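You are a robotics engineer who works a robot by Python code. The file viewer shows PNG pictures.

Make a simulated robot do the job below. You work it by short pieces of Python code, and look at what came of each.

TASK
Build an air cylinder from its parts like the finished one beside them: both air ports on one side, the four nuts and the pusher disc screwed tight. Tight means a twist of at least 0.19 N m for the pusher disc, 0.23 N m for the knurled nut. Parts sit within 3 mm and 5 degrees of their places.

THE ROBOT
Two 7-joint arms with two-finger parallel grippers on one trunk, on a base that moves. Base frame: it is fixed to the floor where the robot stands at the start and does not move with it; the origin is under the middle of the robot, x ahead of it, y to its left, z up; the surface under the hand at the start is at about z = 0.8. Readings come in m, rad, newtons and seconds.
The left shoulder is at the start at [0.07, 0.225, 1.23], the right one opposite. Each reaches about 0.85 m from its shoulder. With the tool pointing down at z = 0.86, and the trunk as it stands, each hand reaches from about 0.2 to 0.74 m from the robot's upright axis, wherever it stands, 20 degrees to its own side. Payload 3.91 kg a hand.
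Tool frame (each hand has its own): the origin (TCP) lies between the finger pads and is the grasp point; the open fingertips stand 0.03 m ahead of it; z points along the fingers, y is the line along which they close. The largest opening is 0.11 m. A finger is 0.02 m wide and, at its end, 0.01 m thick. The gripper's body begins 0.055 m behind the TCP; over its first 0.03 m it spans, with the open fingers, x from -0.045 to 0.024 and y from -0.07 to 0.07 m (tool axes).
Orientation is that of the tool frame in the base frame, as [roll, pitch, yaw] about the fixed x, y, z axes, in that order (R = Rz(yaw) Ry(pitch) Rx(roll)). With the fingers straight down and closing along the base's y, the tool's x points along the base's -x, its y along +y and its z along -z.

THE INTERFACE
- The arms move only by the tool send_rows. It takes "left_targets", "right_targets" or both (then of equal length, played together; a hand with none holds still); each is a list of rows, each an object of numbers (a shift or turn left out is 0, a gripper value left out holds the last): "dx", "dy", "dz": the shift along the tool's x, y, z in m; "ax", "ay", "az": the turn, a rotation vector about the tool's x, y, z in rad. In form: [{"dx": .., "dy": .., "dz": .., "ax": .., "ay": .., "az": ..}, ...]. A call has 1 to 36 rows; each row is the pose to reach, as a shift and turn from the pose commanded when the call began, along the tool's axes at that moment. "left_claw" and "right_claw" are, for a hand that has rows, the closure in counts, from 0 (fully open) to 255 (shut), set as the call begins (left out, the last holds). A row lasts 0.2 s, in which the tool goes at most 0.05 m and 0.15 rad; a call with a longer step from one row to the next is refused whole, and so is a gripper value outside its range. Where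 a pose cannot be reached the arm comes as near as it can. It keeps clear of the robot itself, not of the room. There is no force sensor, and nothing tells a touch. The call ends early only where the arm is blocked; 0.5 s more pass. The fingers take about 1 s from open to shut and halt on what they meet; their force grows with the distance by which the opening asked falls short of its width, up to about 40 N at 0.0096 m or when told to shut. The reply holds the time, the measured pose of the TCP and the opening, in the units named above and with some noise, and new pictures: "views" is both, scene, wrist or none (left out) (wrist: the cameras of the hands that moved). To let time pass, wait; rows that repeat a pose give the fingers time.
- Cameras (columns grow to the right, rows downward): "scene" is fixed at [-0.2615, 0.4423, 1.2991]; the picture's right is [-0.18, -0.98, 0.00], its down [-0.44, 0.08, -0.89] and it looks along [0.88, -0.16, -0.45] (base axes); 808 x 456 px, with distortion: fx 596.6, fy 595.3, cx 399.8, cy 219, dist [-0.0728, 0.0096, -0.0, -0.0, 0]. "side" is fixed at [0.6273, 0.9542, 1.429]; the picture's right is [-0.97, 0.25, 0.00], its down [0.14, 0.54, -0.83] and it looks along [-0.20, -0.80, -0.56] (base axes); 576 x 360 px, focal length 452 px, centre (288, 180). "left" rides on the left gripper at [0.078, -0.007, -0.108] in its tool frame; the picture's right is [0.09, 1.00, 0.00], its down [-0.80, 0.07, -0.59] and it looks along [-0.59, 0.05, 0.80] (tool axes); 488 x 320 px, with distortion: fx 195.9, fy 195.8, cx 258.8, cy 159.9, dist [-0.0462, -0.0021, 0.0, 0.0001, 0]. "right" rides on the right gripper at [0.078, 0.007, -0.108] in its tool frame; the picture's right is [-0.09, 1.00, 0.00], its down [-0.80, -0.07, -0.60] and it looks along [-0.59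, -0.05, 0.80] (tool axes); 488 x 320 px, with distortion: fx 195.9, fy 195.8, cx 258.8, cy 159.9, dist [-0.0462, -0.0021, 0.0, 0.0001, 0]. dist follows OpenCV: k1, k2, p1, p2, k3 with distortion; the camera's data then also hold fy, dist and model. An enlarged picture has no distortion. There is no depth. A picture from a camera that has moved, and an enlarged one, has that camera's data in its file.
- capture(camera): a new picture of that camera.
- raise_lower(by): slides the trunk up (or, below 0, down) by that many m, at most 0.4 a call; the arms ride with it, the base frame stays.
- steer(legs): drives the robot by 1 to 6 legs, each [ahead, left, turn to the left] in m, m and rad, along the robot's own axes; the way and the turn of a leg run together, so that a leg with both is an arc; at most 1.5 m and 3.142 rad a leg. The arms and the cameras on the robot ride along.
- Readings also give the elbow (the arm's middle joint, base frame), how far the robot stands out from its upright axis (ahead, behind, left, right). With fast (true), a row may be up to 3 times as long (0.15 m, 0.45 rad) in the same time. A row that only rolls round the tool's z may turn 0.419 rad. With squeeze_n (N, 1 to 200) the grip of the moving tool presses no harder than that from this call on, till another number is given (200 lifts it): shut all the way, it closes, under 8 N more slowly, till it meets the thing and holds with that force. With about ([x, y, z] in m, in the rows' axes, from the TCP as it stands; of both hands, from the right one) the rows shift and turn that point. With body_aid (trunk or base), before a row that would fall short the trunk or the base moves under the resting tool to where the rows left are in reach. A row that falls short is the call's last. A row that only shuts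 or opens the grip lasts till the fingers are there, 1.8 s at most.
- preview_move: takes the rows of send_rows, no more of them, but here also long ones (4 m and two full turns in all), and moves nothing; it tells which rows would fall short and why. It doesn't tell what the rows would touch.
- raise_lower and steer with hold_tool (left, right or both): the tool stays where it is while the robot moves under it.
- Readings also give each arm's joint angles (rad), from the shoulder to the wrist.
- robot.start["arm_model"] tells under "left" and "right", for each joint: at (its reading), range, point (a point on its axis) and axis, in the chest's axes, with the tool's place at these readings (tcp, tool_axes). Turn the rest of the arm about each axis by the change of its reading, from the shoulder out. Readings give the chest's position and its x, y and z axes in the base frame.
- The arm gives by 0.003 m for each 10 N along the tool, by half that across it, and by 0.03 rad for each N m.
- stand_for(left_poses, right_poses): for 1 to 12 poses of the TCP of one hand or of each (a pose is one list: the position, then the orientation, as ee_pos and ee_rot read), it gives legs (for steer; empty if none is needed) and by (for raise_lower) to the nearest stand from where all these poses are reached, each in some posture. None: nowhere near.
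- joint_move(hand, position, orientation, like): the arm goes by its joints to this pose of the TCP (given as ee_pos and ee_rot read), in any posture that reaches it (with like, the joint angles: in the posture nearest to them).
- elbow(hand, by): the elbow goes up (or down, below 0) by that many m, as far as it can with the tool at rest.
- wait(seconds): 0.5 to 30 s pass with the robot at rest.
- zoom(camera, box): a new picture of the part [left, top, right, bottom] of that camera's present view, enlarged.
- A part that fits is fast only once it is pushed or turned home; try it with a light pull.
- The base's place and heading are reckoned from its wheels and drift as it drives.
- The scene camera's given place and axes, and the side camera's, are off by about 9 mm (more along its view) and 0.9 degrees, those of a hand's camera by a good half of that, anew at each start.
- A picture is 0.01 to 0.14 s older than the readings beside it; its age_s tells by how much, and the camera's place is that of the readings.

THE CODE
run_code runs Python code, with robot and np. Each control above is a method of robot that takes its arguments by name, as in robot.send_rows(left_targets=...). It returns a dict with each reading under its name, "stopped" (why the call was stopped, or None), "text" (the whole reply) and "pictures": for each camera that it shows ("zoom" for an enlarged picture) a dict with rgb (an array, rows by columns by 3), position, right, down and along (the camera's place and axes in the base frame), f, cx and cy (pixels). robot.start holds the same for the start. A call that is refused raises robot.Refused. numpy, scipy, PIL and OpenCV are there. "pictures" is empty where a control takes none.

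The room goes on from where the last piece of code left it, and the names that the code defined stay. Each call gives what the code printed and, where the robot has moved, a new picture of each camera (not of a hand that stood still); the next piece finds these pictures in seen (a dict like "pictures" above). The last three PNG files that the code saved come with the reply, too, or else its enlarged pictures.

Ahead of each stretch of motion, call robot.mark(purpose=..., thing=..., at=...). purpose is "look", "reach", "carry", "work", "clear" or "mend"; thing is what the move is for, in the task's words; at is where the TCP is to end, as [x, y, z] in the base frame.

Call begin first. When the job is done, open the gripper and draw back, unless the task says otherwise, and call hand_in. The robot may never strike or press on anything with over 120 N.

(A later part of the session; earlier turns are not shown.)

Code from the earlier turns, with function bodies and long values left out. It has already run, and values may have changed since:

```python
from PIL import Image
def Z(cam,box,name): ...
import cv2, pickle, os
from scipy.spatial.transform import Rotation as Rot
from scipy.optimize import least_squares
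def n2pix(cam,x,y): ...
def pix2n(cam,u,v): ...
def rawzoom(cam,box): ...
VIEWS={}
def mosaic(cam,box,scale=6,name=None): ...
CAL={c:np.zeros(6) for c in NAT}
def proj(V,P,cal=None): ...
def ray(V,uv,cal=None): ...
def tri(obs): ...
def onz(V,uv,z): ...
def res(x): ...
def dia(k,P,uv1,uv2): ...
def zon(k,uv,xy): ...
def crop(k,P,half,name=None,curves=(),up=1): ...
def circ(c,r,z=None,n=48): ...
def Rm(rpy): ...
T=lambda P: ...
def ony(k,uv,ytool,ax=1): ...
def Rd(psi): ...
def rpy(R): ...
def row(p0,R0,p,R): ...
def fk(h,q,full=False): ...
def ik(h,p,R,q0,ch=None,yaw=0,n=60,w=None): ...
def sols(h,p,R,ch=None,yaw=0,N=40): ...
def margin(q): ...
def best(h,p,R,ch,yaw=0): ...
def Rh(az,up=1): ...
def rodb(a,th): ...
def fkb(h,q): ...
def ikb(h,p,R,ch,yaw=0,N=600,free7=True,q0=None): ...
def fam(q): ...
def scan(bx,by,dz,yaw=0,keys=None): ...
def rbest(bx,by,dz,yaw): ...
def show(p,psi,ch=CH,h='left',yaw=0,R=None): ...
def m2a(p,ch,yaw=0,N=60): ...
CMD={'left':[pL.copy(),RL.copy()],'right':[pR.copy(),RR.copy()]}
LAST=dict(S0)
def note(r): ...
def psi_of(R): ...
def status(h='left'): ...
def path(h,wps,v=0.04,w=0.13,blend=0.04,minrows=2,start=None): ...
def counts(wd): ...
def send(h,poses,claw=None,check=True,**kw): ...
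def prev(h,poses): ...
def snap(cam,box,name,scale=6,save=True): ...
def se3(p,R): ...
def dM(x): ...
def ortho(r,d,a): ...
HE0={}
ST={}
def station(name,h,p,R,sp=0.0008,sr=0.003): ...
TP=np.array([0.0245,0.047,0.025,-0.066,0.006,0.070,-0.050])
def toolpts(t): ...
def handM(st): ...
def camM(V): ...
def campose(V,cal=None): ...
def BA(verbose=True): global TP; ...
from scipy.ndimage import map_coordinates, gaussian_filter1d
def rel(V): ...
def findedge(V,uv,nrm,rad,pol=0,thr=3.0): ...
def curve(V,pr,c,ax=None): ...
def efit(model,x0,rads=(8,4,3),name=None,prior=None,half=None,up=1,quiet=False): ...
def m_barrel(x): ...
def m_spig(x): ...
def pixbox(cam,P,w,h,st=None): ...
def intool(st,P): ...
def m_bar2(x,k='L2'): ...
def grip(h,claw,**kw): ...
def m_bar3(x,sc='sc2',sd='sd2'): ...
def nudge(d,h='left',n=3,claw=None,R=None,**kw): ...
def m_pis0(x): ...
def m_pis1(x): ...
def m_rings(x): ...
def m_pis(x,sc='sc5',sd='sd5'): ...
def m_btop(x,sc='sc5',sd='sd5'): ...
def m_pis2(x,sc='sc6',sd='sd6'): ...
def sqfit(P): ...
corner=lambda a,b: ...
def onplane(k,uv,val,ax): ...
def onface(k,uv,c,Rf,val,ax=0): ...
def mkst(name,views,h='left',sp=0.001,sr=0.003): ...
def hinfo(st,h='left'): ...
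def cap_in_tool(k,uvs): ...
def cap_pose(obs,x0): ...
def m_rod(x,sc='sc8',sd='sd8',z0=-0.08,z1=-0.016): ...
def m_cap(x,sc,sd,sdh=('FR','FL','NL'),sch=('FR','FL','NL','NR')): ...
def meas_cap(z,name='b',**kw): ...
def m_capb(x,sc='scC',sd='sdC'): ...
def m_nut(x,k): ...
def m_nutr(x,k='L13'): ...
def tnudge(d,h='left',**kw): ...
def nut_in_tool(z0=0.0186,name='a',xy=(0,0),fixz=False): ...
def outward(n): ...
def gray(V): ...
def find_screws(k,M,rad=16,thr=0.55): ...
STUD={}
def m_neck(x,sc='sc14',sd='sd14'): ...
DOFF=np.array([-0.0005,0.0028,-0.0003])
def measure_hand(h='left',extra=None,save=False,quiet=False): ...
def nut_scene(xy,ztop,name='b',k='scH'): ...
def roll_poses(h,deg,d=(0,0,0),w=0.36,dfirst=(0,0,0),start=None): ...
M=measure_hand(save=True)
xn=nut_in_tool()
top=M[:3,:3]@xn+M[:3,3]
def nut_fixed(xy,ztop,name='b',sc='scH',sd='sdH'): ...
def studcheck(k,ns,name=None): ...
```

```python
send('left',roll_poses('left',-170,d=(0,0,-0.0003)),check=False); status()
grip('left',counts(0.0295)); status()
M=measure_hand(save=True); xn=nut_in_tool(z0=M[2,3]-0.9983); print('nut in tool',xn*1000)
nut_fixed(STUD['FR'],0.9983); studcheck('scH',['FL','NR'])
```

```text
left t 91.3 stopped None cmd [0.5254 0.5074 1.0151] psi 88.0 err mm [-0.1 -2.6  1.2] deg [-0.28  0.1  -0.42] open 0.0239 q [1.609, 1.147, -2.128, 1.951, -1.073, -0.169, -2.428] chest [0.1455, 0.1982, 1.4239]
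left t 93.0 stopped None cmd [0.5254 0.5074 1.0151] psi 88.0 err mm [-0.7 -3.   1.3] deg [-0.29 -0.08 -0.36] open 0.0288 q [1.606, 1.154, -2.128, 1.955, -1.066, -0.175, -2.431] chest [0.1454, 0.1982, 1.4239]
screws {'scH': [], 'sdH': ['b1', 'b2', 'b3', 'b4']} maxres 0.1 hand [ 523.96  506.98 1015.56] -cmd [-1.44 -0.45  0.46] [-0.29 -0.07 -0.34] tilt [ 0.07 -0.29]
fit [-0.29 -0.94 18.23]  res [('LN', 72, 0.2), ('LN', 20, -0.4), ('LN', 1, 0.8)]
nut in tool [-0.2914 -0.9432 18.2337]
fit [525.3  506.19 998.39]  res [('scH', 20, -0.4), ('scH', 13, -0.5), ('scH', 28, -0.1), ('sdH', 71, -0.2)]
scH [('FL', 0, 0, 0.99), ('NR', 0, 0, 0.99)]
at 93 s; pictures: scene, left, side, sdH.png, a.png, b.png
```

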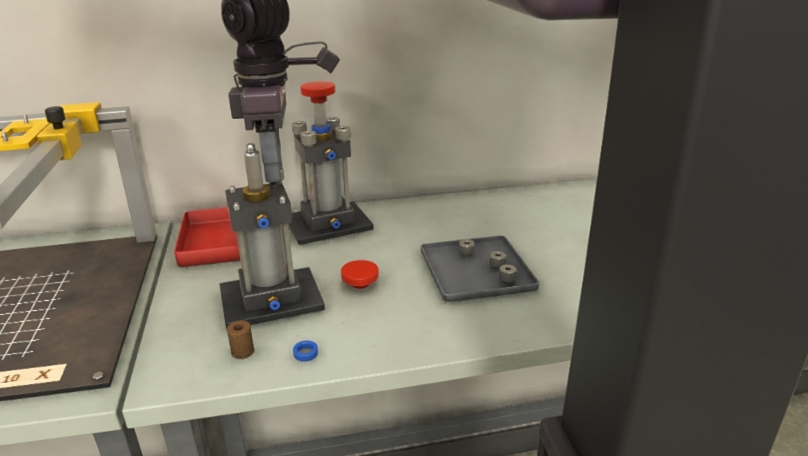

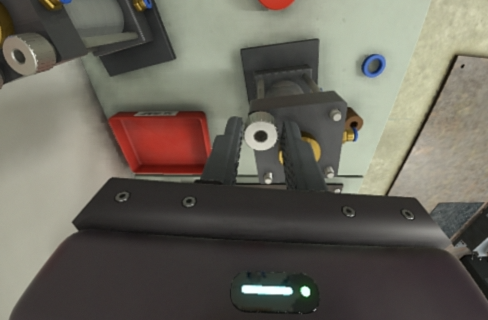

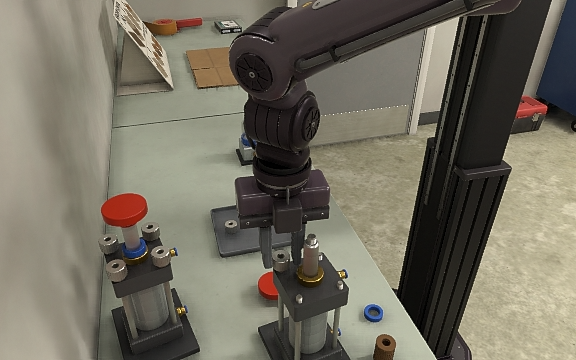

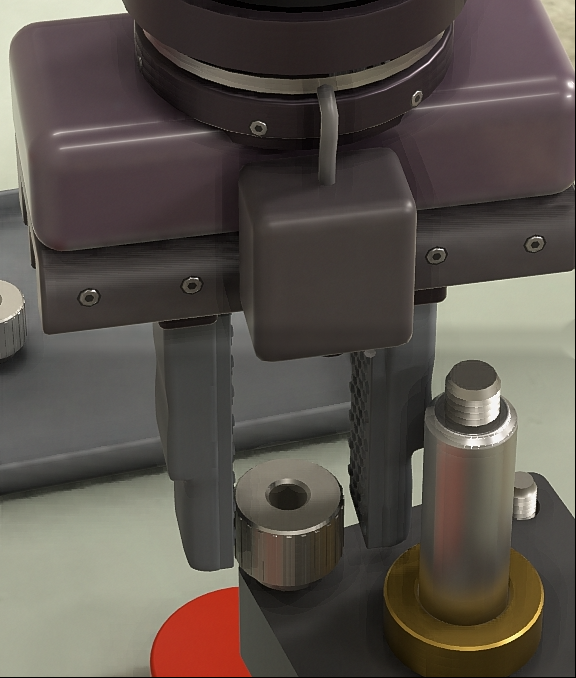

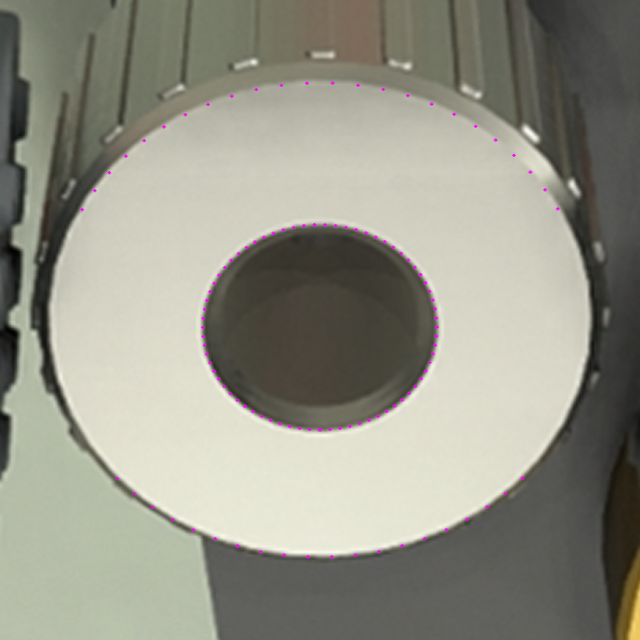

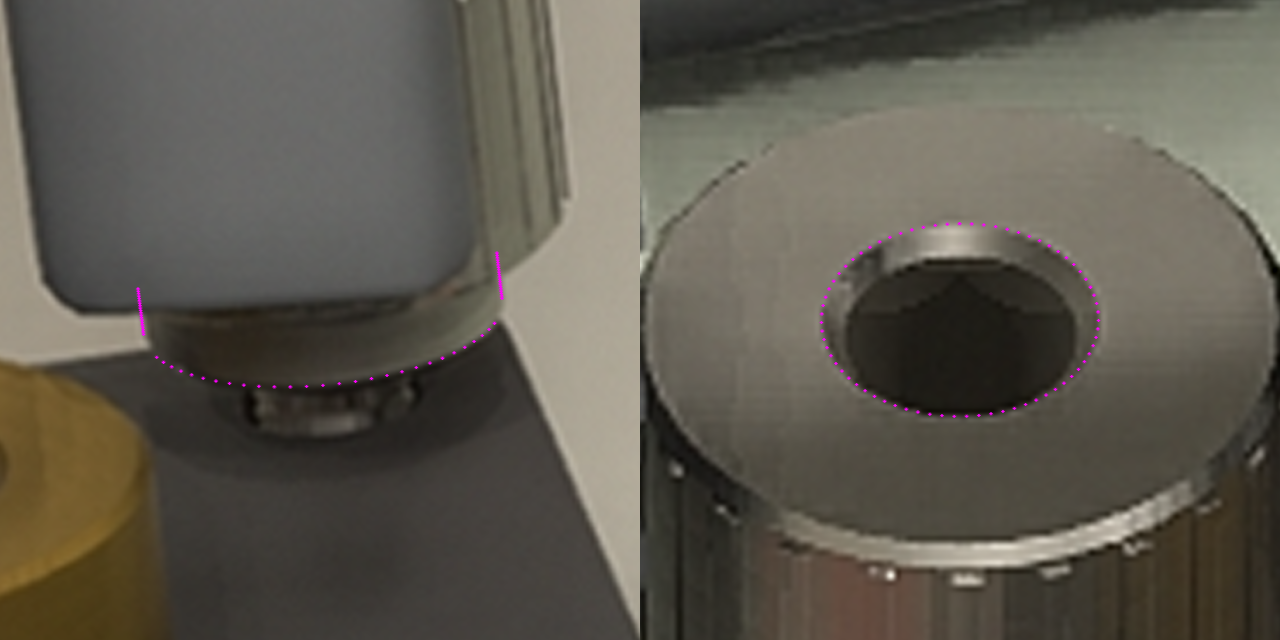

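```python
send('left',roll_poses('left',290,dfirst=(0.0009,-0.0002,0),w=0.40),check=False); status()
M=measure_hand(); xn=nut_in_tool(z0=M[2,3]-0.9984); print('nut in tool',xn*1000)
nut_scene(STUD['FR'],0.9984); studcheck('scH',['FL','NR'])
```

```text
left t 96.2 stopped None cmd [0.5263 0.5072 1.0151] psi 18.0 err mm [ 0.  -4.  -1.6] deg [-0.04  0.23  0.14] open 0.0288 q [1.251, 1.19, -1.696, 1.923, -1.206, -0.253, 2.58] chest [0.1463, 0.1973, 1.4249]
screws {'scH': ['s1', 's2', 's3', 's4'], 'sdH': ['b1', 'b2']} maxres 0.4 hand [ 525.92  506.46 1015.05] -cmd [-0.38 -0.77 -0.05] [-0.02  0.14 -0.04] tilt [-0.14 -0.02]
fit [-0.    0.23 17.  ]  res [('LN', 56, -0.0), ('LN', 18, -0.1), ('LN', 16, 0.0)]
nut in tool [-0.0048  0.2273 17.0028]
fit [506.16 998.29]  res [('scH', 20, -0.3), ('scH', 15, -0.3), ('scH', 18, -2.1), ('scH', 64, -0.2)]
scH [('FL', 0, 0, 0.99), ('NR', 0, 0, 0.99)]
at 96 s; pictures: scene, left, side, a.png, b.png
```

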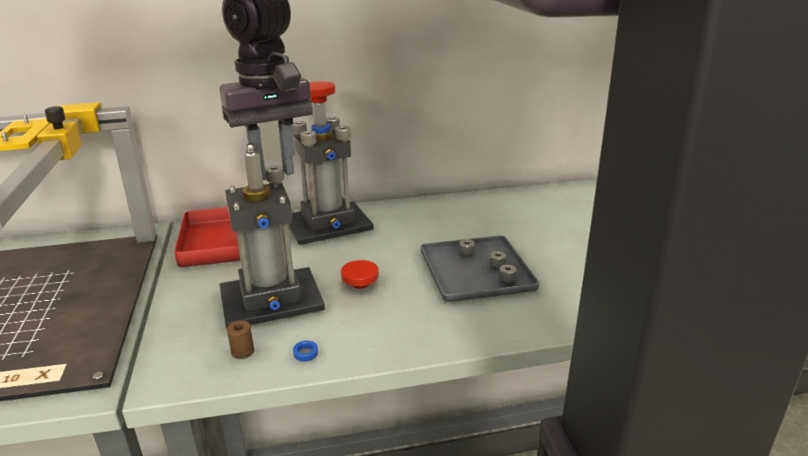

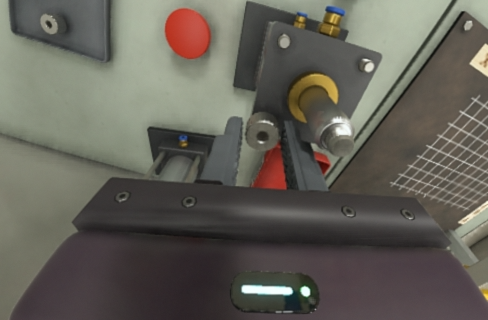

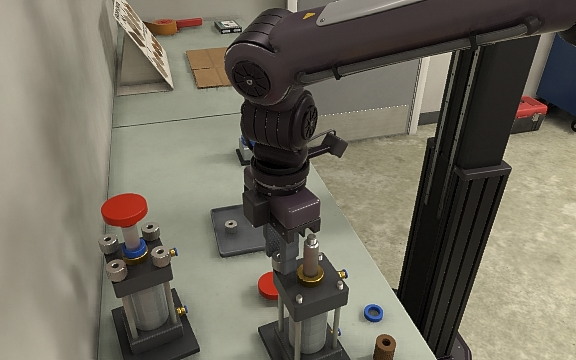

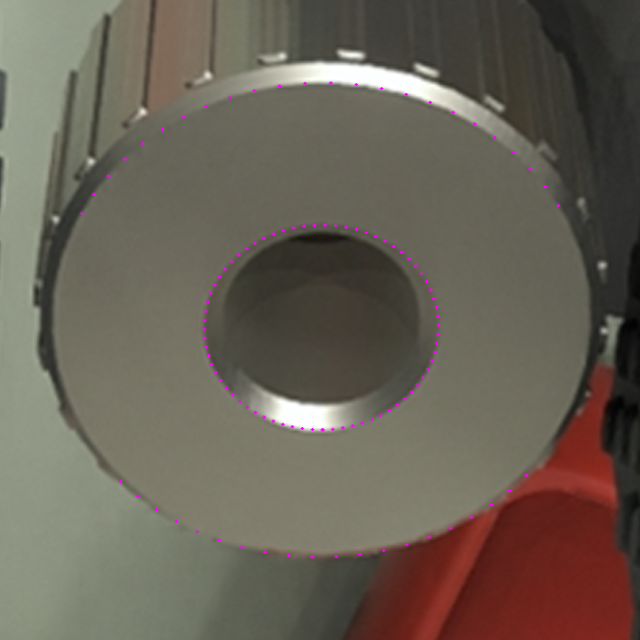

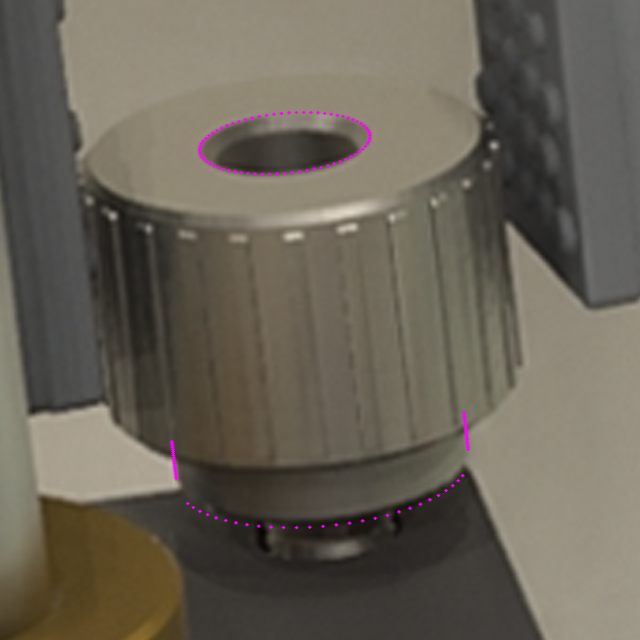

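```python
def yawlag(h='left'): return np.degrees(Rot.from_matrix(Rm(LAST[h+'_ee_rot'])@CMD[h][1].T).as_rotvec()[2])
def nutz(n,z0,name=None):
    snap('scene',pixbox('scene',[*STUD[n],0.99],134,75),'scN',save=False)
    xy=STUD[n]; k='scN'
    def mod(x):
        c=np.array([xy[0],x[0],x[1]]); return [(k,('c',0.00519,0,-180,180),c,None),(k,('s',0.009,-0.0212,-0.019,1),c,None),(k,('s',0.009,-0.0212,-0.019,-1),c,None)]
    x=efit(mod,[xy[1],z0],rads=(5,3,2.5),name=name,quiet=True); print('nut',n,'dy %.2f top %.2f'%((x[0]-xy[1])*1000,x[1]*1000)); return x[1]
OPEN_N=counts(0.030)
def stroke(deg,back=True,w=0.40):
    dz=0.00125*deg/360
    grip('left',255,squeeze_n=25)
    send('left',roll_poses('left',-deg,d=(0,0,-dz),w=w),check=False); print('  fwd: lag %.2f'%yawlag(),'open',LAST['left_opening'],'t',LAST['time_s'],'j7',LAST['left_joint angles'][6],np.round((np.array(LAST['left_ee_pos'])+DOFF-CMD['left'][0])*1000,1))
    if back:
        grip('left',OPEN_N); o=LAST['left_opening']
        send('left',roll_poses('left',deg,d=(0,0,dz),w=0.40),check=False); print('  back: open',o,'j7',LAST['left_joint angles'][6],np.round((np.array(LAST['left_ee_pos'])+DOFF-CMD['left'][0])*1000,1))
z=0.99829
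for i in range(3):
    stroke(290); z1=nutz('FR',z-0.001,name='b'); 
    if z-z1<0.0007: print('little advance'); z=z1; break
    z=z1
M=measure_hand(); studcheck('scH',['FL','NR'])
```

```text
fwd: lag -0.25 open 0.0235 t 100.1 j7 -2.435 [-0.9 -0.7  0. ]
  back: open 0.0305 j7 2.571 [-0.8 -1.3  0.1]
nut FR dy -0.01 top 997.21
  fwd: lag -0.13 open 0.0239 t 108.5 j7 -2.449 [-1.1  0.4 -0.6]
  back: open 0.0299 j7 2.548 [-0.5 -0.6 -2.2]
nut FR dy -0.12 top 996.20
  fwd: lag 0.04 open 0.0244 t 117.0 j7 -2.456 [-1.4 -0.5 -0.4]
  back: open 0.0322 j7 2.536 [-1.1  0.5 -2.2]
nut FR dy -0.07 top 995.19
screws {'scH': ['s1', 's2', 's3', 's4'], 'sdH': ['b1', 'b2']} maxres 0.2 hand [ 526.04  505.66 1014.67] -cmd [-0.26 -1.58 -0.43] [-0.26  0.16 -0.02] tilt [-0.16 -0.26]
scH [('FL', 0, 0, 0.99), ('NR', 0, 0, 0.99)]
at 121 s; pictures: scene, side, b.png
```

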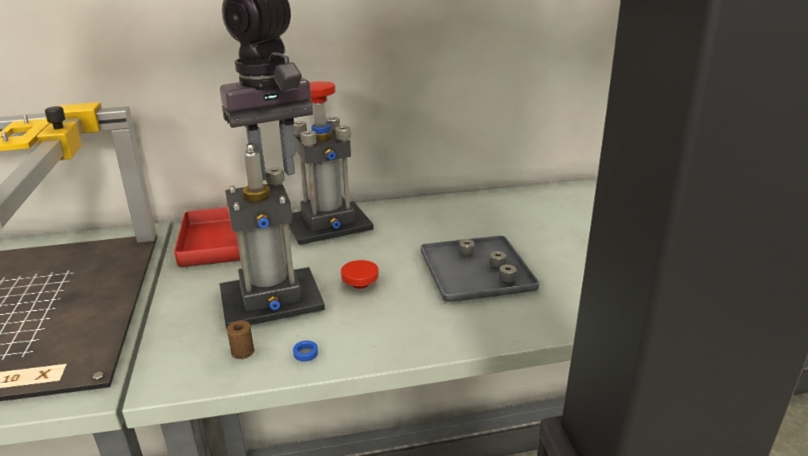

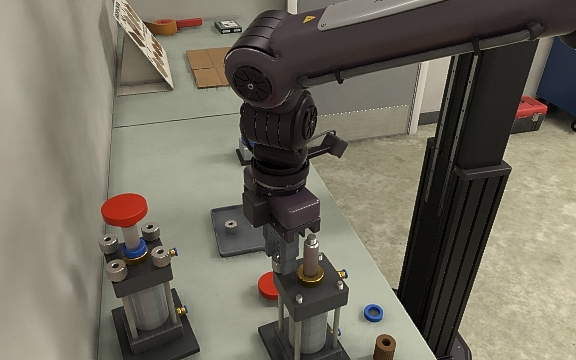

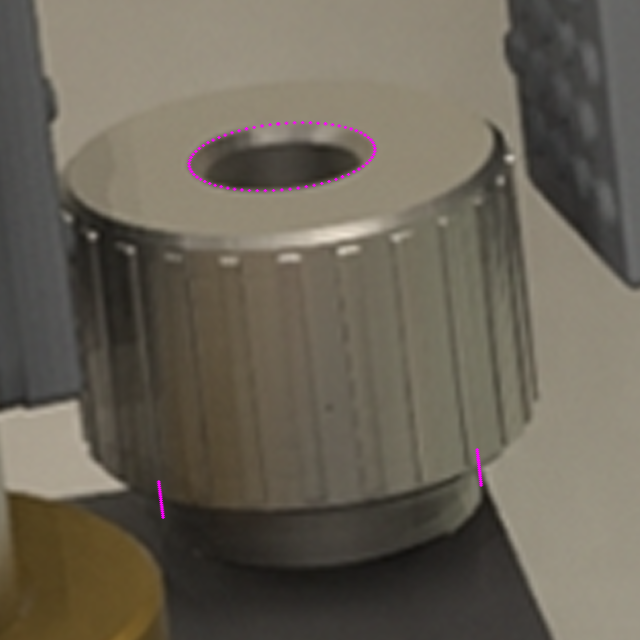

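```python
def ribphase(z0,xy=(0,0)):
    """rotation of the nut in the tool frame, modulo the rib pitch, from the hand camera"""
    x=nut_in_tool(z0=z0,xy=xy,name=None); V=VIEWS['LN']; E=HE0['left']@dM(CAL['left']); a=np.radians(np.arange(-52.5,52.5,0.25)); prof=0
    for dz in np.arange(0.003,0.012,0.001):
        P=np.c_[x[0]+0.0126*np.cos(a),x[1]+0.0126*np.sin(a),np.full(len(a),x[2]+dz)]; q=(P-E[:3,3])@E[:3,:3]
        prof=prof+map_coordinates(gray(V),[V['cy']+V['f']*q[:,1]/q[:,2]-.5,V['cx']+V['f']*q[:,0]/q[:,2]-.5],order=1)
    P=np.c_[x[0]+0.0127*np.cos(a),x[1]+0.0127*np.sin(a),np.full(len(a),x[2]+0.0011)]; q=(P-E[:3,3])@E[:3,:3]
    top=map_coordinates(gray(V),[V['cy']+V['f']*q[:,1]/q[:,2]-.5,V['cx']+V['f']*q[:,0]/q[:,2]-.5],order=1)
    out=[]
    for pr in (top,abs(np.gradient(prof))):
        pr=pr-gaussian_filter1d(pr,30); zc=(pr*np.hanning(len(a))*np.exp(24j*a)).sum(); out.append((round(np.degrees(np.angle(zc))/24,1),round(abs(zc)/len(a),1)))
    return out
grip('left',255,squeeze_n=25); print('ribs',ribphase(0.0197))
send('left',roll_poses('left',-150,d=(0,0,-0.0004),w=0.36),check=False); print('lag',yawlag(),LAST['left_opening']); M=measure_hand(); print('ribs',ribphase(0.0197)); studcheck('scH',['FL','NR'])
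nut_fixed(STUD['FR'],0.9947)
```

```text
fit [ 0.4  -0.01 19.52]  res [('LN', 52, -0.0), ('LN', 18, 0.2), ('LN', 17, 0.0)]
ribs [(np.float64(0.5), np.float64(11.4)), (np.float64(2.4), np.float64(0.8))]
lag 0.1285394109884956 0.0235
screws {'scH': ['b1', 'b3', 'b4'], 'sdH': ['s3', 's4']} maxres 0.7 hand [ 525.03  505.75 1014.52] -cmd [-1.26 -1.49 -0.18] [-0.37  0.26  0.17] tilt [-0.26 -0.37]
fit [ 0.1   0.03 19.96]  res [('LN', 46, -0.1), ('LN', 20, 0.1), ('LN', 19, -0.1)]
ribs [(np.float64(-0.9), np.float64(2.4)), (np.float64(-1.9), np.float64(1.4))]
scH [('FL', 0, 0, 0.99), ('NR', 0, 0, 0.99)]
fit [525.31 506.14 994.86]  res [('scH', 20, 0.8), ('scH', 8, -1.2), ('scH', 21, -0.2), ('sdH', 70, -0.3)]
at 124 s; pictures: scene, left, side, b.png
```

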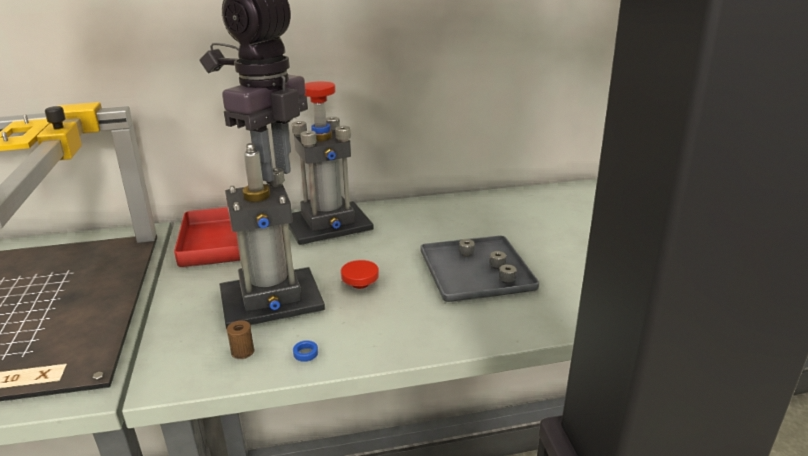

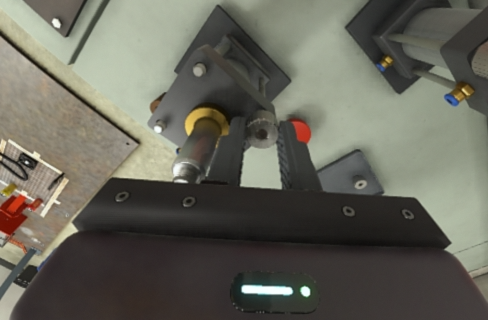

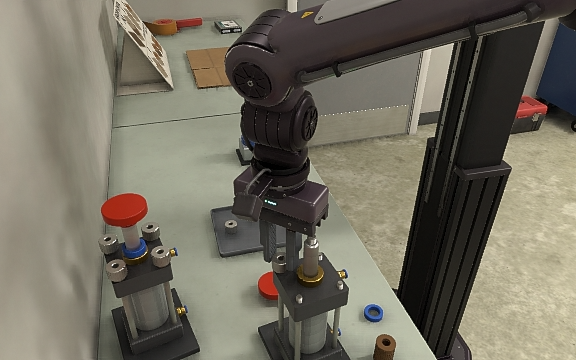

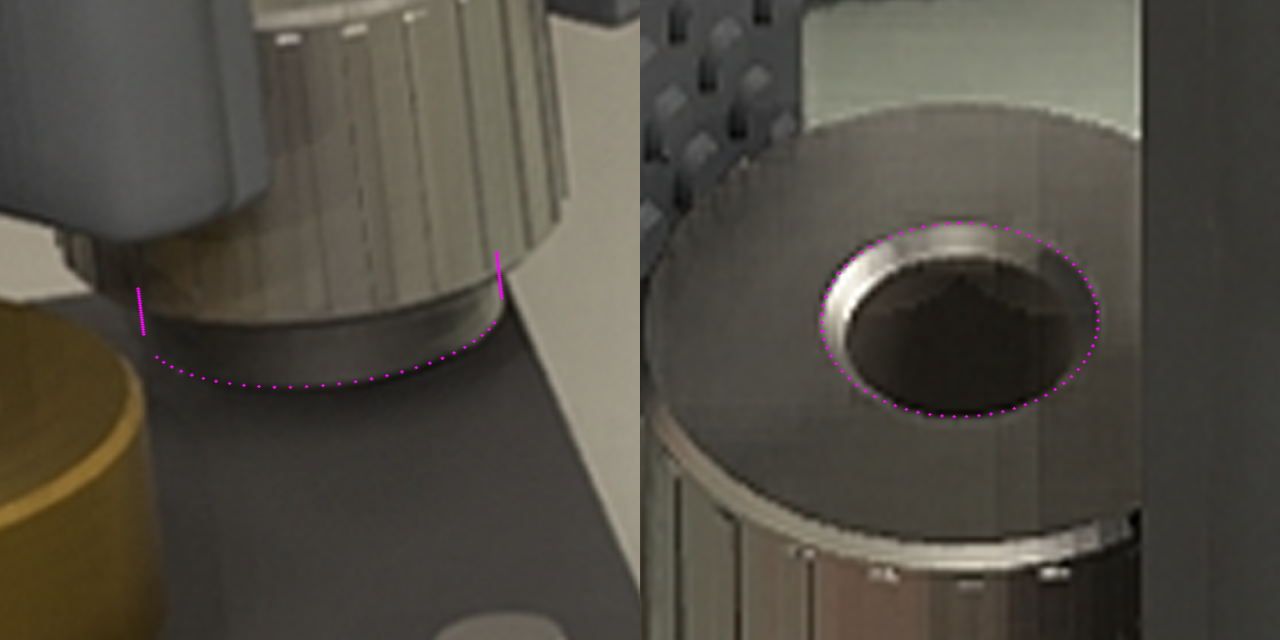

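```python
def step(deg,n='FR'):
    send('left',roll_poses('left',-deg,d=(0,0,-0.00005),w=0.25),check=False); print('psi %.0f lag %.2f'%(psi_of(CMD['left'][1]),yawlag()),LAST['left_opening'],'j',LAST['left_joint angles'][6],np.round((np.array(LAST['left_ee_pos'])+DOFF-CMD['left'][0])*1000,1)); M=measure_hand(); print('ribs',ribphase(0.0199)); studcheck('scH',['FL','NR'])
    return np.degrees(Rot.from_matrix(M[:3,:3]@CMD['left'][1].T).as_rotvec()[2])
for i in range(3):
    l=step(37.5)
    if l>0.5: break
nut_fixed(STUD['FR'],0.9947)
```

```text
psi -169 lag -0.30 0.0235 j -0.716 [-1.3 -0.1 -0.8]
screws {'scH': ['b1', 'b2', 'b3', 'b4'], 'sdH': ['s1', 's2', 's3', 's4']} maxres 0.3 hand [ 524.86  506.07 1014.29] -cmd [-1.44 -1.16 -0.36] [-0.31  0.36  0.06] tilt [-0.36 -0.31]
fit [-0.5   0.1  21.09]  res [('LN', 72, 0.3), ('LN', 20, -0.6), ('LN', 0, None)]
ribs [(np.float64(-7.5), np.float64(0.6)), (np.float64(-1.1), np.float64(1.3))]
scH [('FL', 0, 0, 0.99), ('NR', 0, 0, 0.99)]
psi 153 lag -0.33 0.0235 j -1.365 [-1.1  0.2 -0.7]
screws {'scH': ['b1', 'b2', 'b4'], 'sdH': []} maxres 0.5 hand [ 524.11  506.32 1014.6 ] -cmd [-2.19 -0.92  0.  ] [-0.15  0.2  -0.23] tilt [-0.2  -0.15]
fit [-0.06  0.05 20.26]  res [('LN', 70, 0.1), ('LN', 20, -0.4), ('LN', 11, 0.2)]
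ribs [(np.float64(5.4), np.float64(0.7)), (np.float64(-1.1), np.float64(1.3))]
scH [('FL', 0, 0, 0.99), ('NR', 0, 0, 0.99)]
psi 116 lag -0.01 0.0235 j -2.012 [-0.8  0.4 -0.7]
screws {'scH': ['b1'], 'sdH': ['b3']} maxres 0.4 hand [ 524.72  506.59 1014.16] -cmd [-1.58 -0.64 -0.39] [0.02 0.23 0.12] tilt [-0.23  0.02]
fit [-0.31  0.07 20.68]  res [('LN', 72, 0.1), ('LN', 20, -0.6), ('LN', 0, None)]
ribs [(np.float64(1.0), np.float64(2.3)), (np.float64(-0.7), np.float64(1.3))]
scH [('FL', 0, 0, 0.99), ('NR', 0, 0, 0.99)]
fit [526.05 505.75 994.18]  res [('scH', 14, 0.5), ('scH', 3, 0.6), ('scH', 22, -0.2), ('sdH', 56, 0.0)]
at 127 s; pictures: scene, left, side, b.png
```

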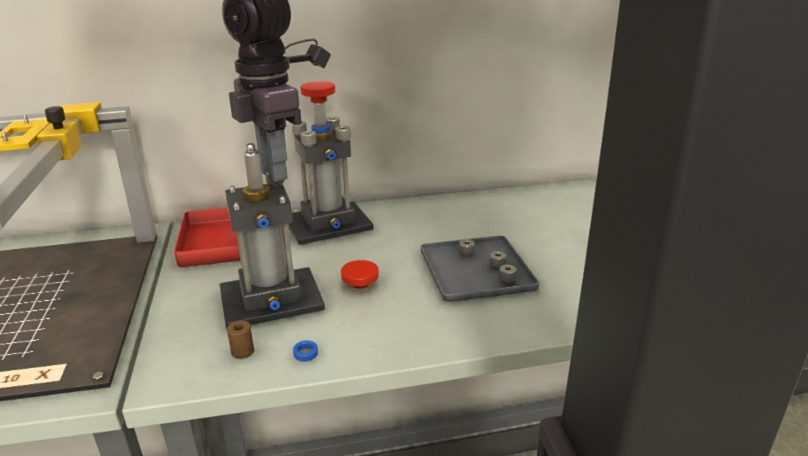

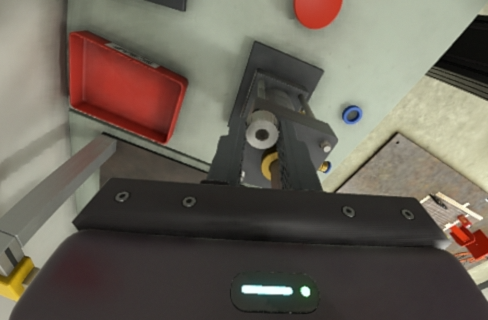

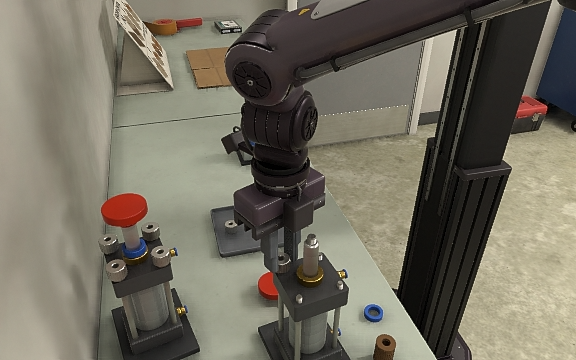

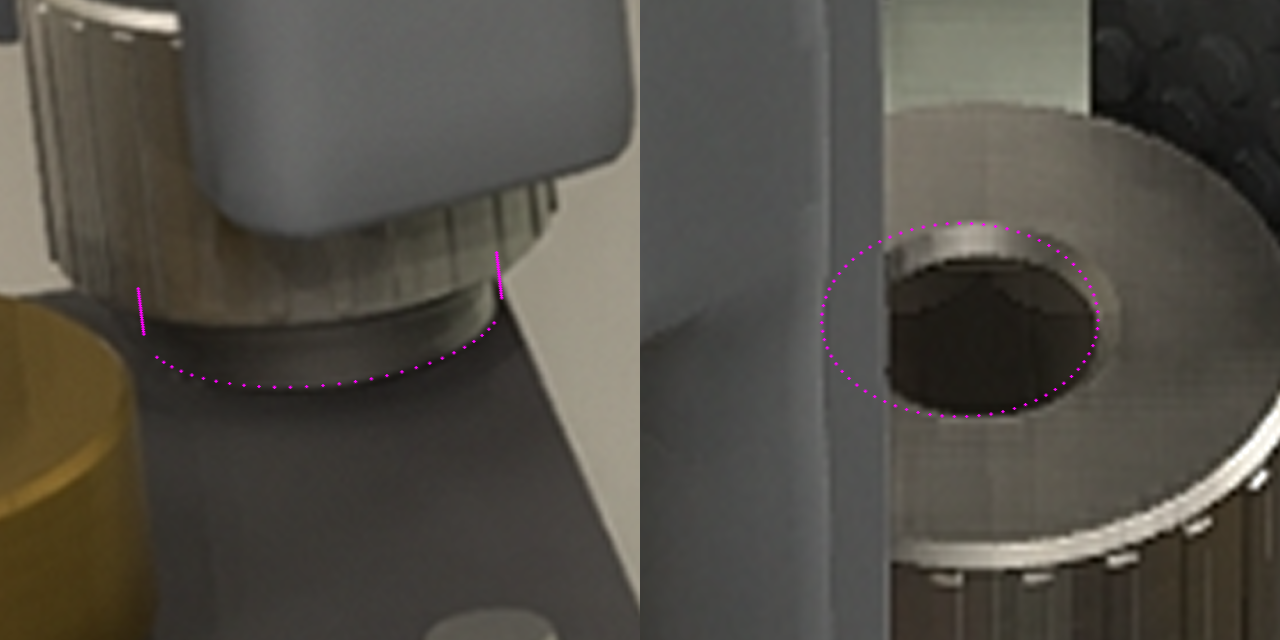

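```python
l=step(37.5)
nut_fixed(STUD['FR'],0.9943)
snap('scene',pixbox('scene',[*STUD['FR'],0.98],67,38),'t',12)
```

```text
psi 78 lag -0.27 0.0235 j -2.669 [-0.2 -0.  -1.4]
screws {'scH': ['s1', 's2'], 'sdH': ['b1', 'b2', 'b3', 'b4']} maxres 0.3 hand [ 525.29  506.77 1014.13] -cmd [-1.01 -0.46 -0.37] [-0.36  0.32  0.41] tilt [-0.32 -0.36]
fit [-0.22  0.07 20.67]  res [('LN', 72, 0.1), ('LN', 20, -0.5), ('LN', 5, 0.6)]
ribs [(np.float64(0.4), np.float64(7.9)), (np.float64(-0.7), np.float64(1.2))]
scH [('FL', 0, 0, 0.99), ('NR', 0, 0, 0.99)]
fit [525.3  506.12 994.3 ]  res [('scH', 19, 0.0), ('scH', 8, -1.3), ('scH', 21, -0.1), ('sdH', 68, -0.1)]
at 129 s; pictures: scene, left, side, b.png, t.png
```

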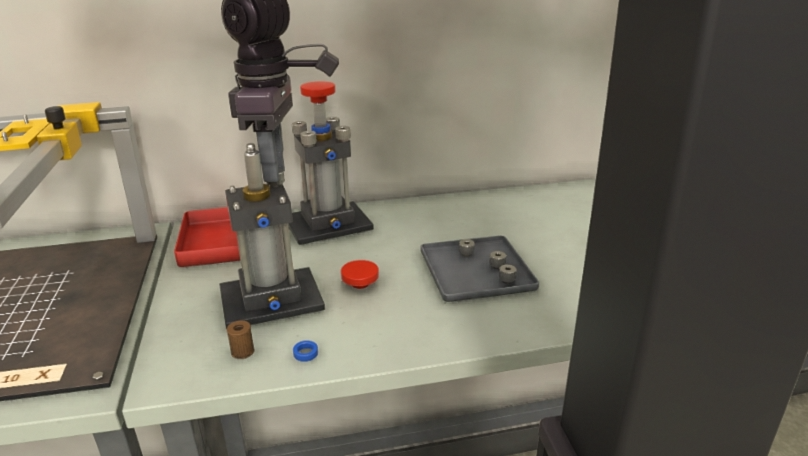

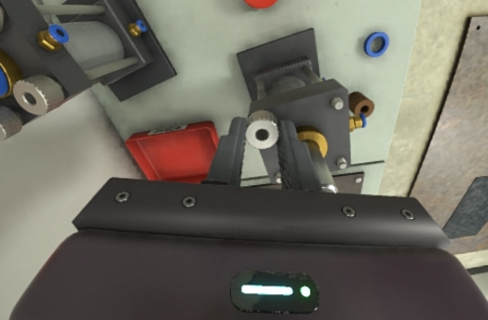

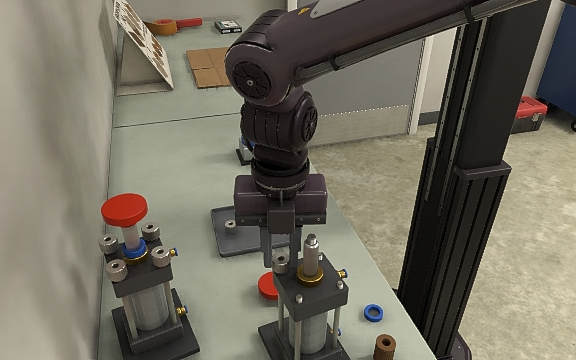

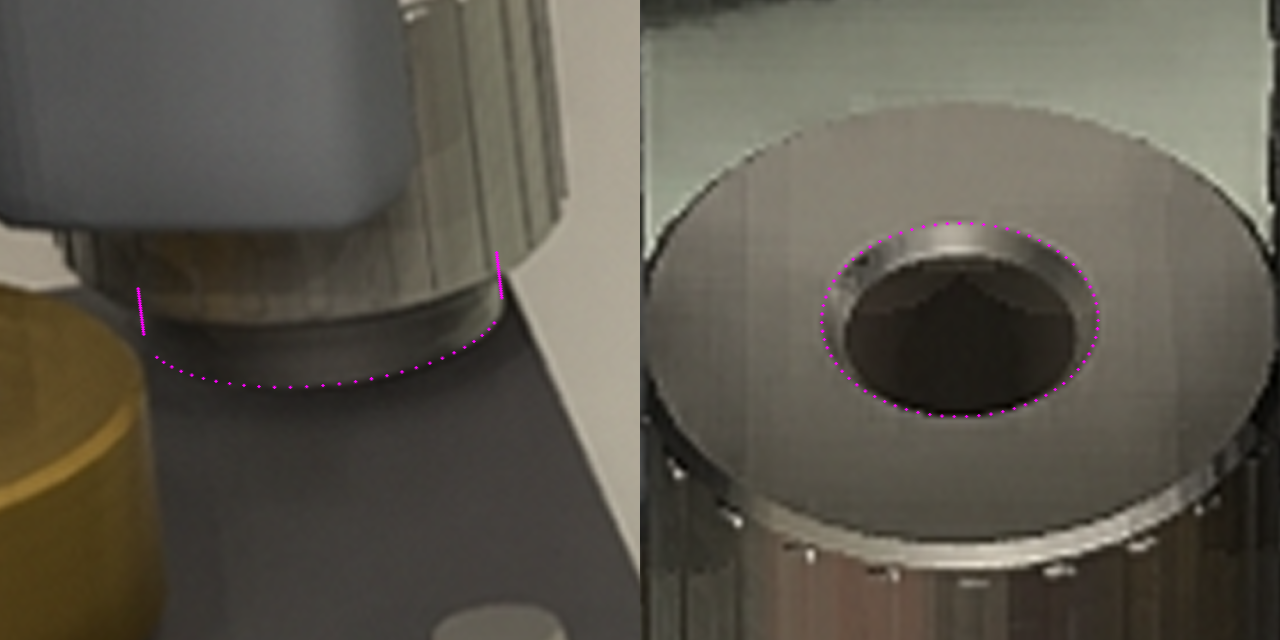

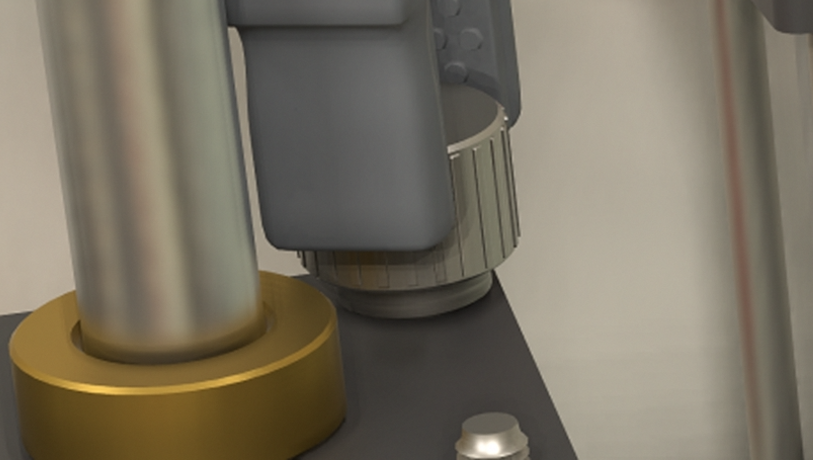

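```python
grip('left',OPEN_N); print(LAST['left_opening'])
send('left',roll_poses('left',122,d=(0,0,0.0004),w=0.40),check=False)
grip('left',255,squeeze_n=25); print('ribs',ribphase(0.0205)); M=measure_hand()
l=step(37.5)
```

```text
0.0306
fit [-0.96  0.06 20.89]  res [('LN', 71, 0.1), ('LN', 20, -0.9), ('LN', 0, None)]
ribs [(np.float64(-4.6), np.float64(0.8)), (np.float64(0.1), np.float64(1.4))]
screws {'scH': ['b1', 'b2', 'b3', 'b4'], 'sdH': ['s1', 's2', 's3', 's4']} maxres 0.3 hand [ 525.77  506.33 1014.46] -cmd [-0.53 -0.91 -0.44] [-0.22  0.25  0.09] tilt [-0.25 -0.22]
psi 163 lag -0.03 0.0237 j -1.211 [-1.3 -1.  -0.4]
screws {'scH': ['b1', 'b2', 'b4'], 'sdH': []} maxres 0.3 hand [ 524.38  505.96 1014.79] -cmd [-1.92 -1.28 -0.06] [-0.21 -0.24  0.02] tilt [ 0.24 -0.21]
fit [-0.85  0.03 20.84]  res [('LN', 72, 0.1), ('LN', 20, -0.5), ('LN', 5, 0.4)]
ribs [(np.float64(-6.5), np.float64(1.2)), (np.float64(-0.1), np.float64(1.2))]
scH [('FL', 0, 0, 0.99), ('NR', 0, 0, 0.99)]
at 134 s; pictures: scene, left, side, 489_zoom.png, 490_zoom.png, 491_zoom.png
```

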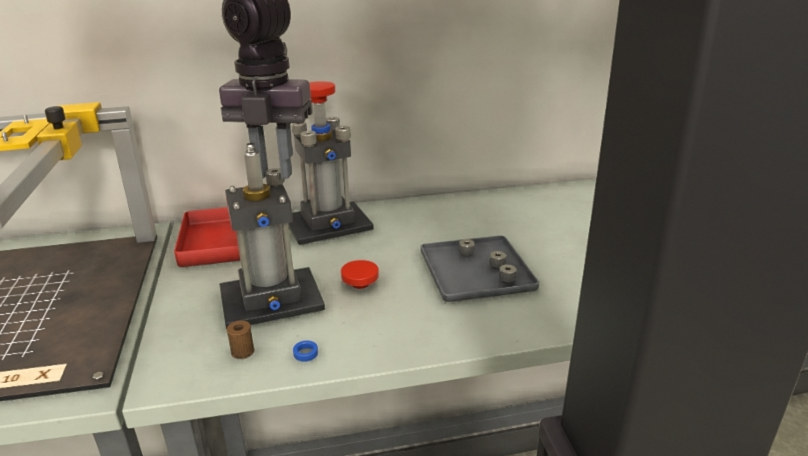

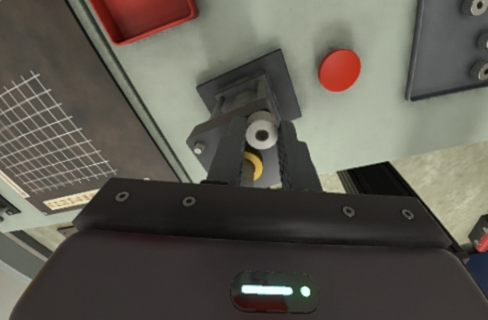

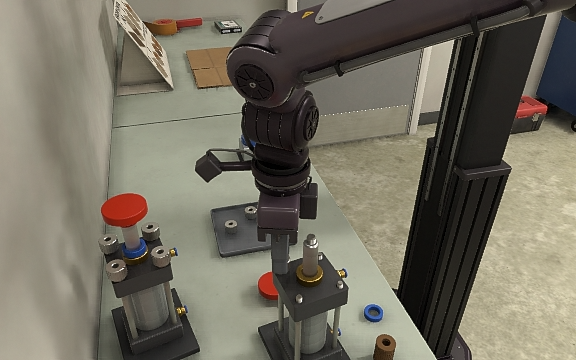

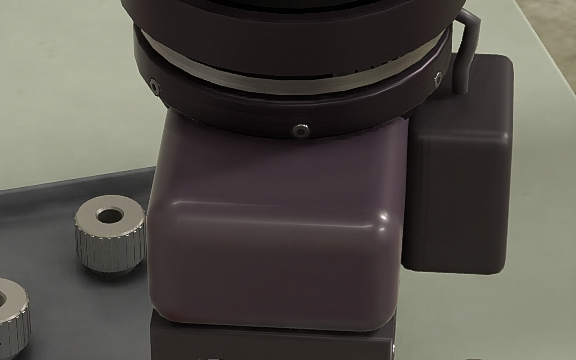

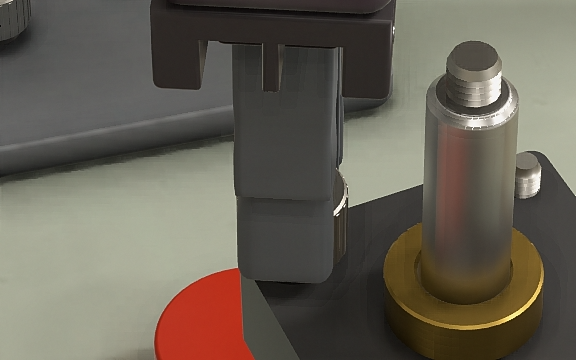

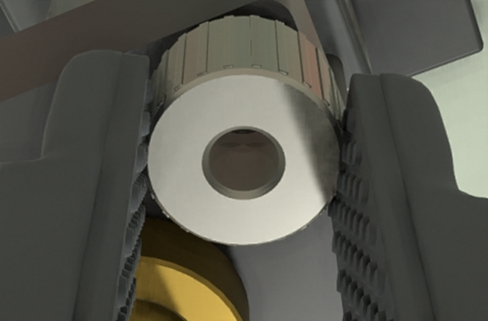

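```python
l=step(37.5)
z=nutz('FR',0.994,name='b')
```

```text
psi 125 lag 0.17 0.0237 j -1.847 [-1.4 -1.  -0.5]
screws {'scH': ['b1', 'b2'], 'sdH': ['b3', 'b4']} maxres 0.4 hand [ 524.71  506.05 1014.37] -cmd [-1.59 -1.19 -0.43] [-0.08  0.21  0.37] tilt [-0.21 -0.08]
fit [-0.5   0.01 20.5 ]  res [('LN', 72, -0.0), ('LN', 20, -0.3), ('LN', 10, 0.2)]
ribs [(np.float64(2.2), np.float64(0.8)), (np.float64(-0.6), np.float64(1.2))]
scH [('FL', 0, 0, 0.98), ('NR', 0, 0, 0.99)]
nut FR dy -0.13 top 993.99
at 136 s; pictures: scene, left, side, b.png
```

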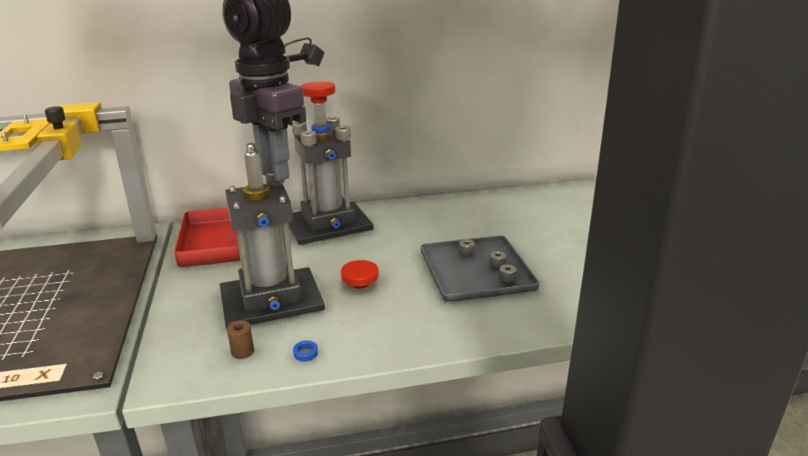

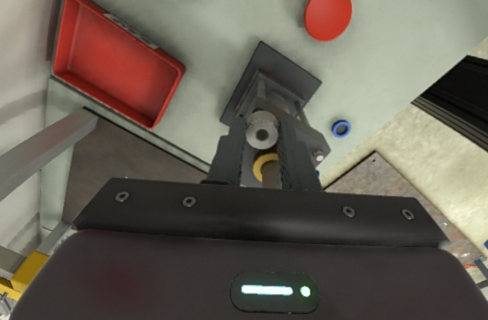

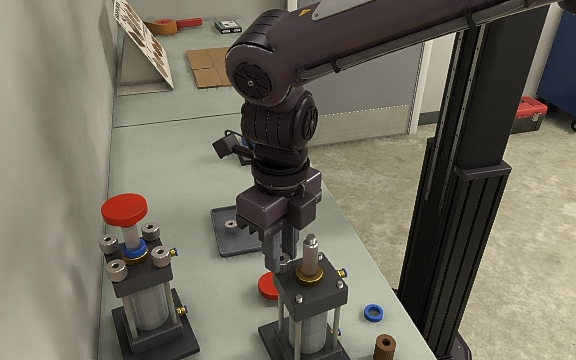

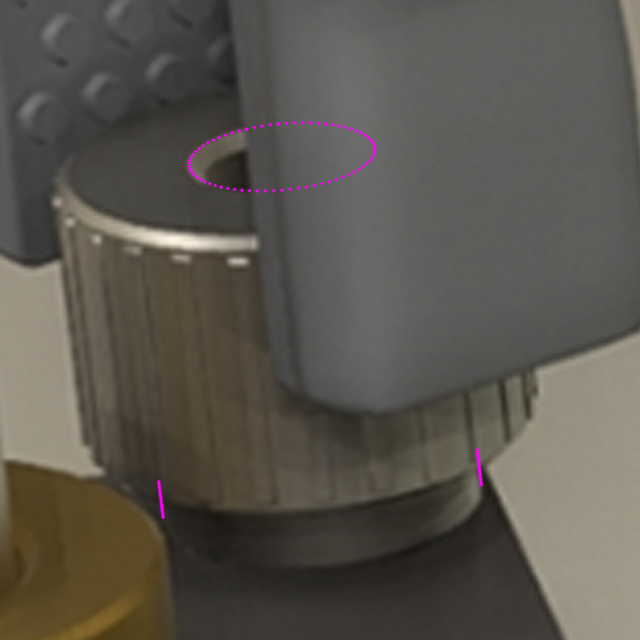

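```python
l=step(37.5)
nut_fixed(STUD['FR'],0.994); Image.fromarray(VIEWS['LN']['rgb']).save('a.png')
```

```text
psi 88 lag 0.43 0.0237 j -2.498 [-1.3 -0.6 -0.4]
screws {'scH': [], 'sdH': ['b1', 'b2', 'b3', 'b4']} maxres 0.2 hand [ 525.15  506.51 1014.34] -cmd [-1.15 -0.72 -0.41] [-0.22  0.22  0.43] tilt [-0.21 -0.22]
fit [-0.61  0.07 21.41]  res [('LN', 72, 0.2), ('LN', 20, -0.4), ('LN', 2, -0.5)]
ribs [(np.float64(-0.8), np.float64(7.6)), (np.float64(-1.6), np.float64(1.3))]
scH [('FL', 0, 0, 0.98), ('NR', 0, 0, 0.99)]
fit [525.33 506.2  994.07]  res [('scH', 7, 0.6), ('scH', 6, 1.2), ('scH', 25, -0.1), ('sdH', 70, -0.2)]
at 137 s; pictures: scene, left, side, b.png, a.png
```

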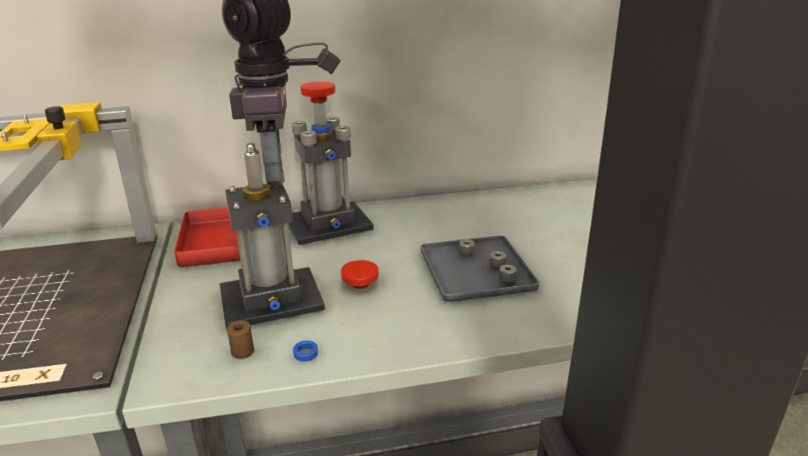

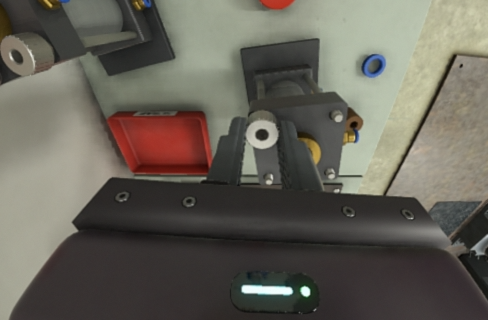

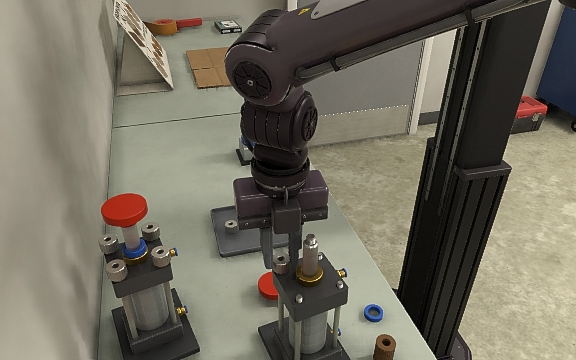

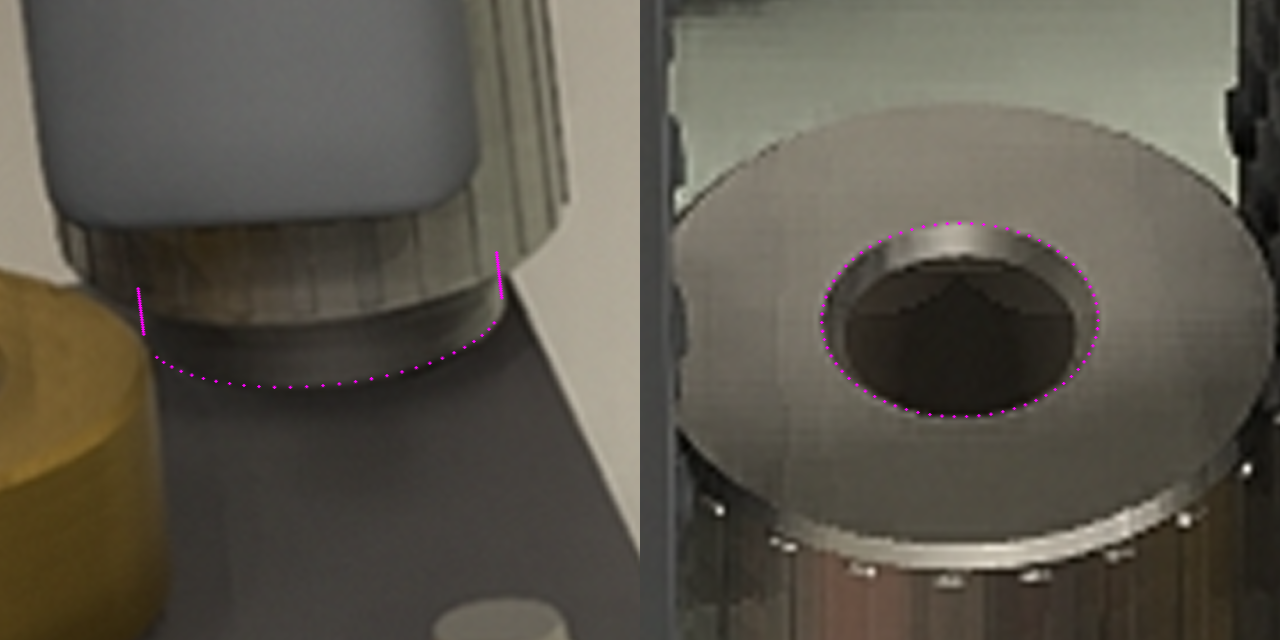

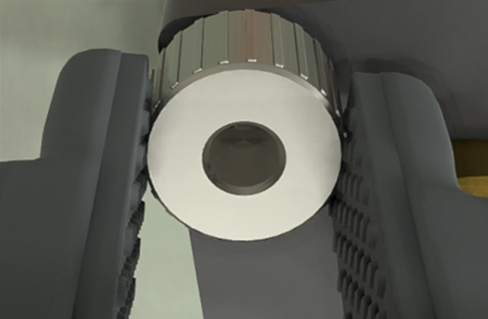

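```python
VIEWS['sdP']=VIEWS['sdH']; VIEWS['scP']=VIEWS['scH']
l=step(20)
nut_fixed(STUD['FR'],0.994); Image.fromarray(VIEWS['LN']['rgb']).save('a.png')
```

```text
psi 68 lag 0.60 0.0238 j -2.826 [-1.2 -0.8 -0.5]
screws {'scH': ['s1', 's2', 's3', 's4'], 'sdH': ['b1', 'b2', 'b3', 'b4']} maxres 1.0 hand [ 525.14  506.01 1014.13] -cmd [-1.16 -1.23 -0.57] [-0.25  0.44  0.94] tilt [-0.44 -0.26]
fit [-0.58  0.07 21.16]  res [('LN', 72, 0.2), ('LN', 20, -0.7), ('LN', 7, 0.4)]
ribs [(np.float64(-1.8), np.float64(7.8)), (np.float64(-1.6), np.float64(0.9))]
scH [('FL', 0, 0, 0.98), ('NR', 0, 0, 0.99)]
fit [525.34 506.18 994.03]  res [('scH', 14, 0.5), ('scH', 11, 0.3), ('scH', 27, -0.1), ('sdH', 68, -0.2)]
at 138 s; pictures: scene, left, side, b.png, a.png
```

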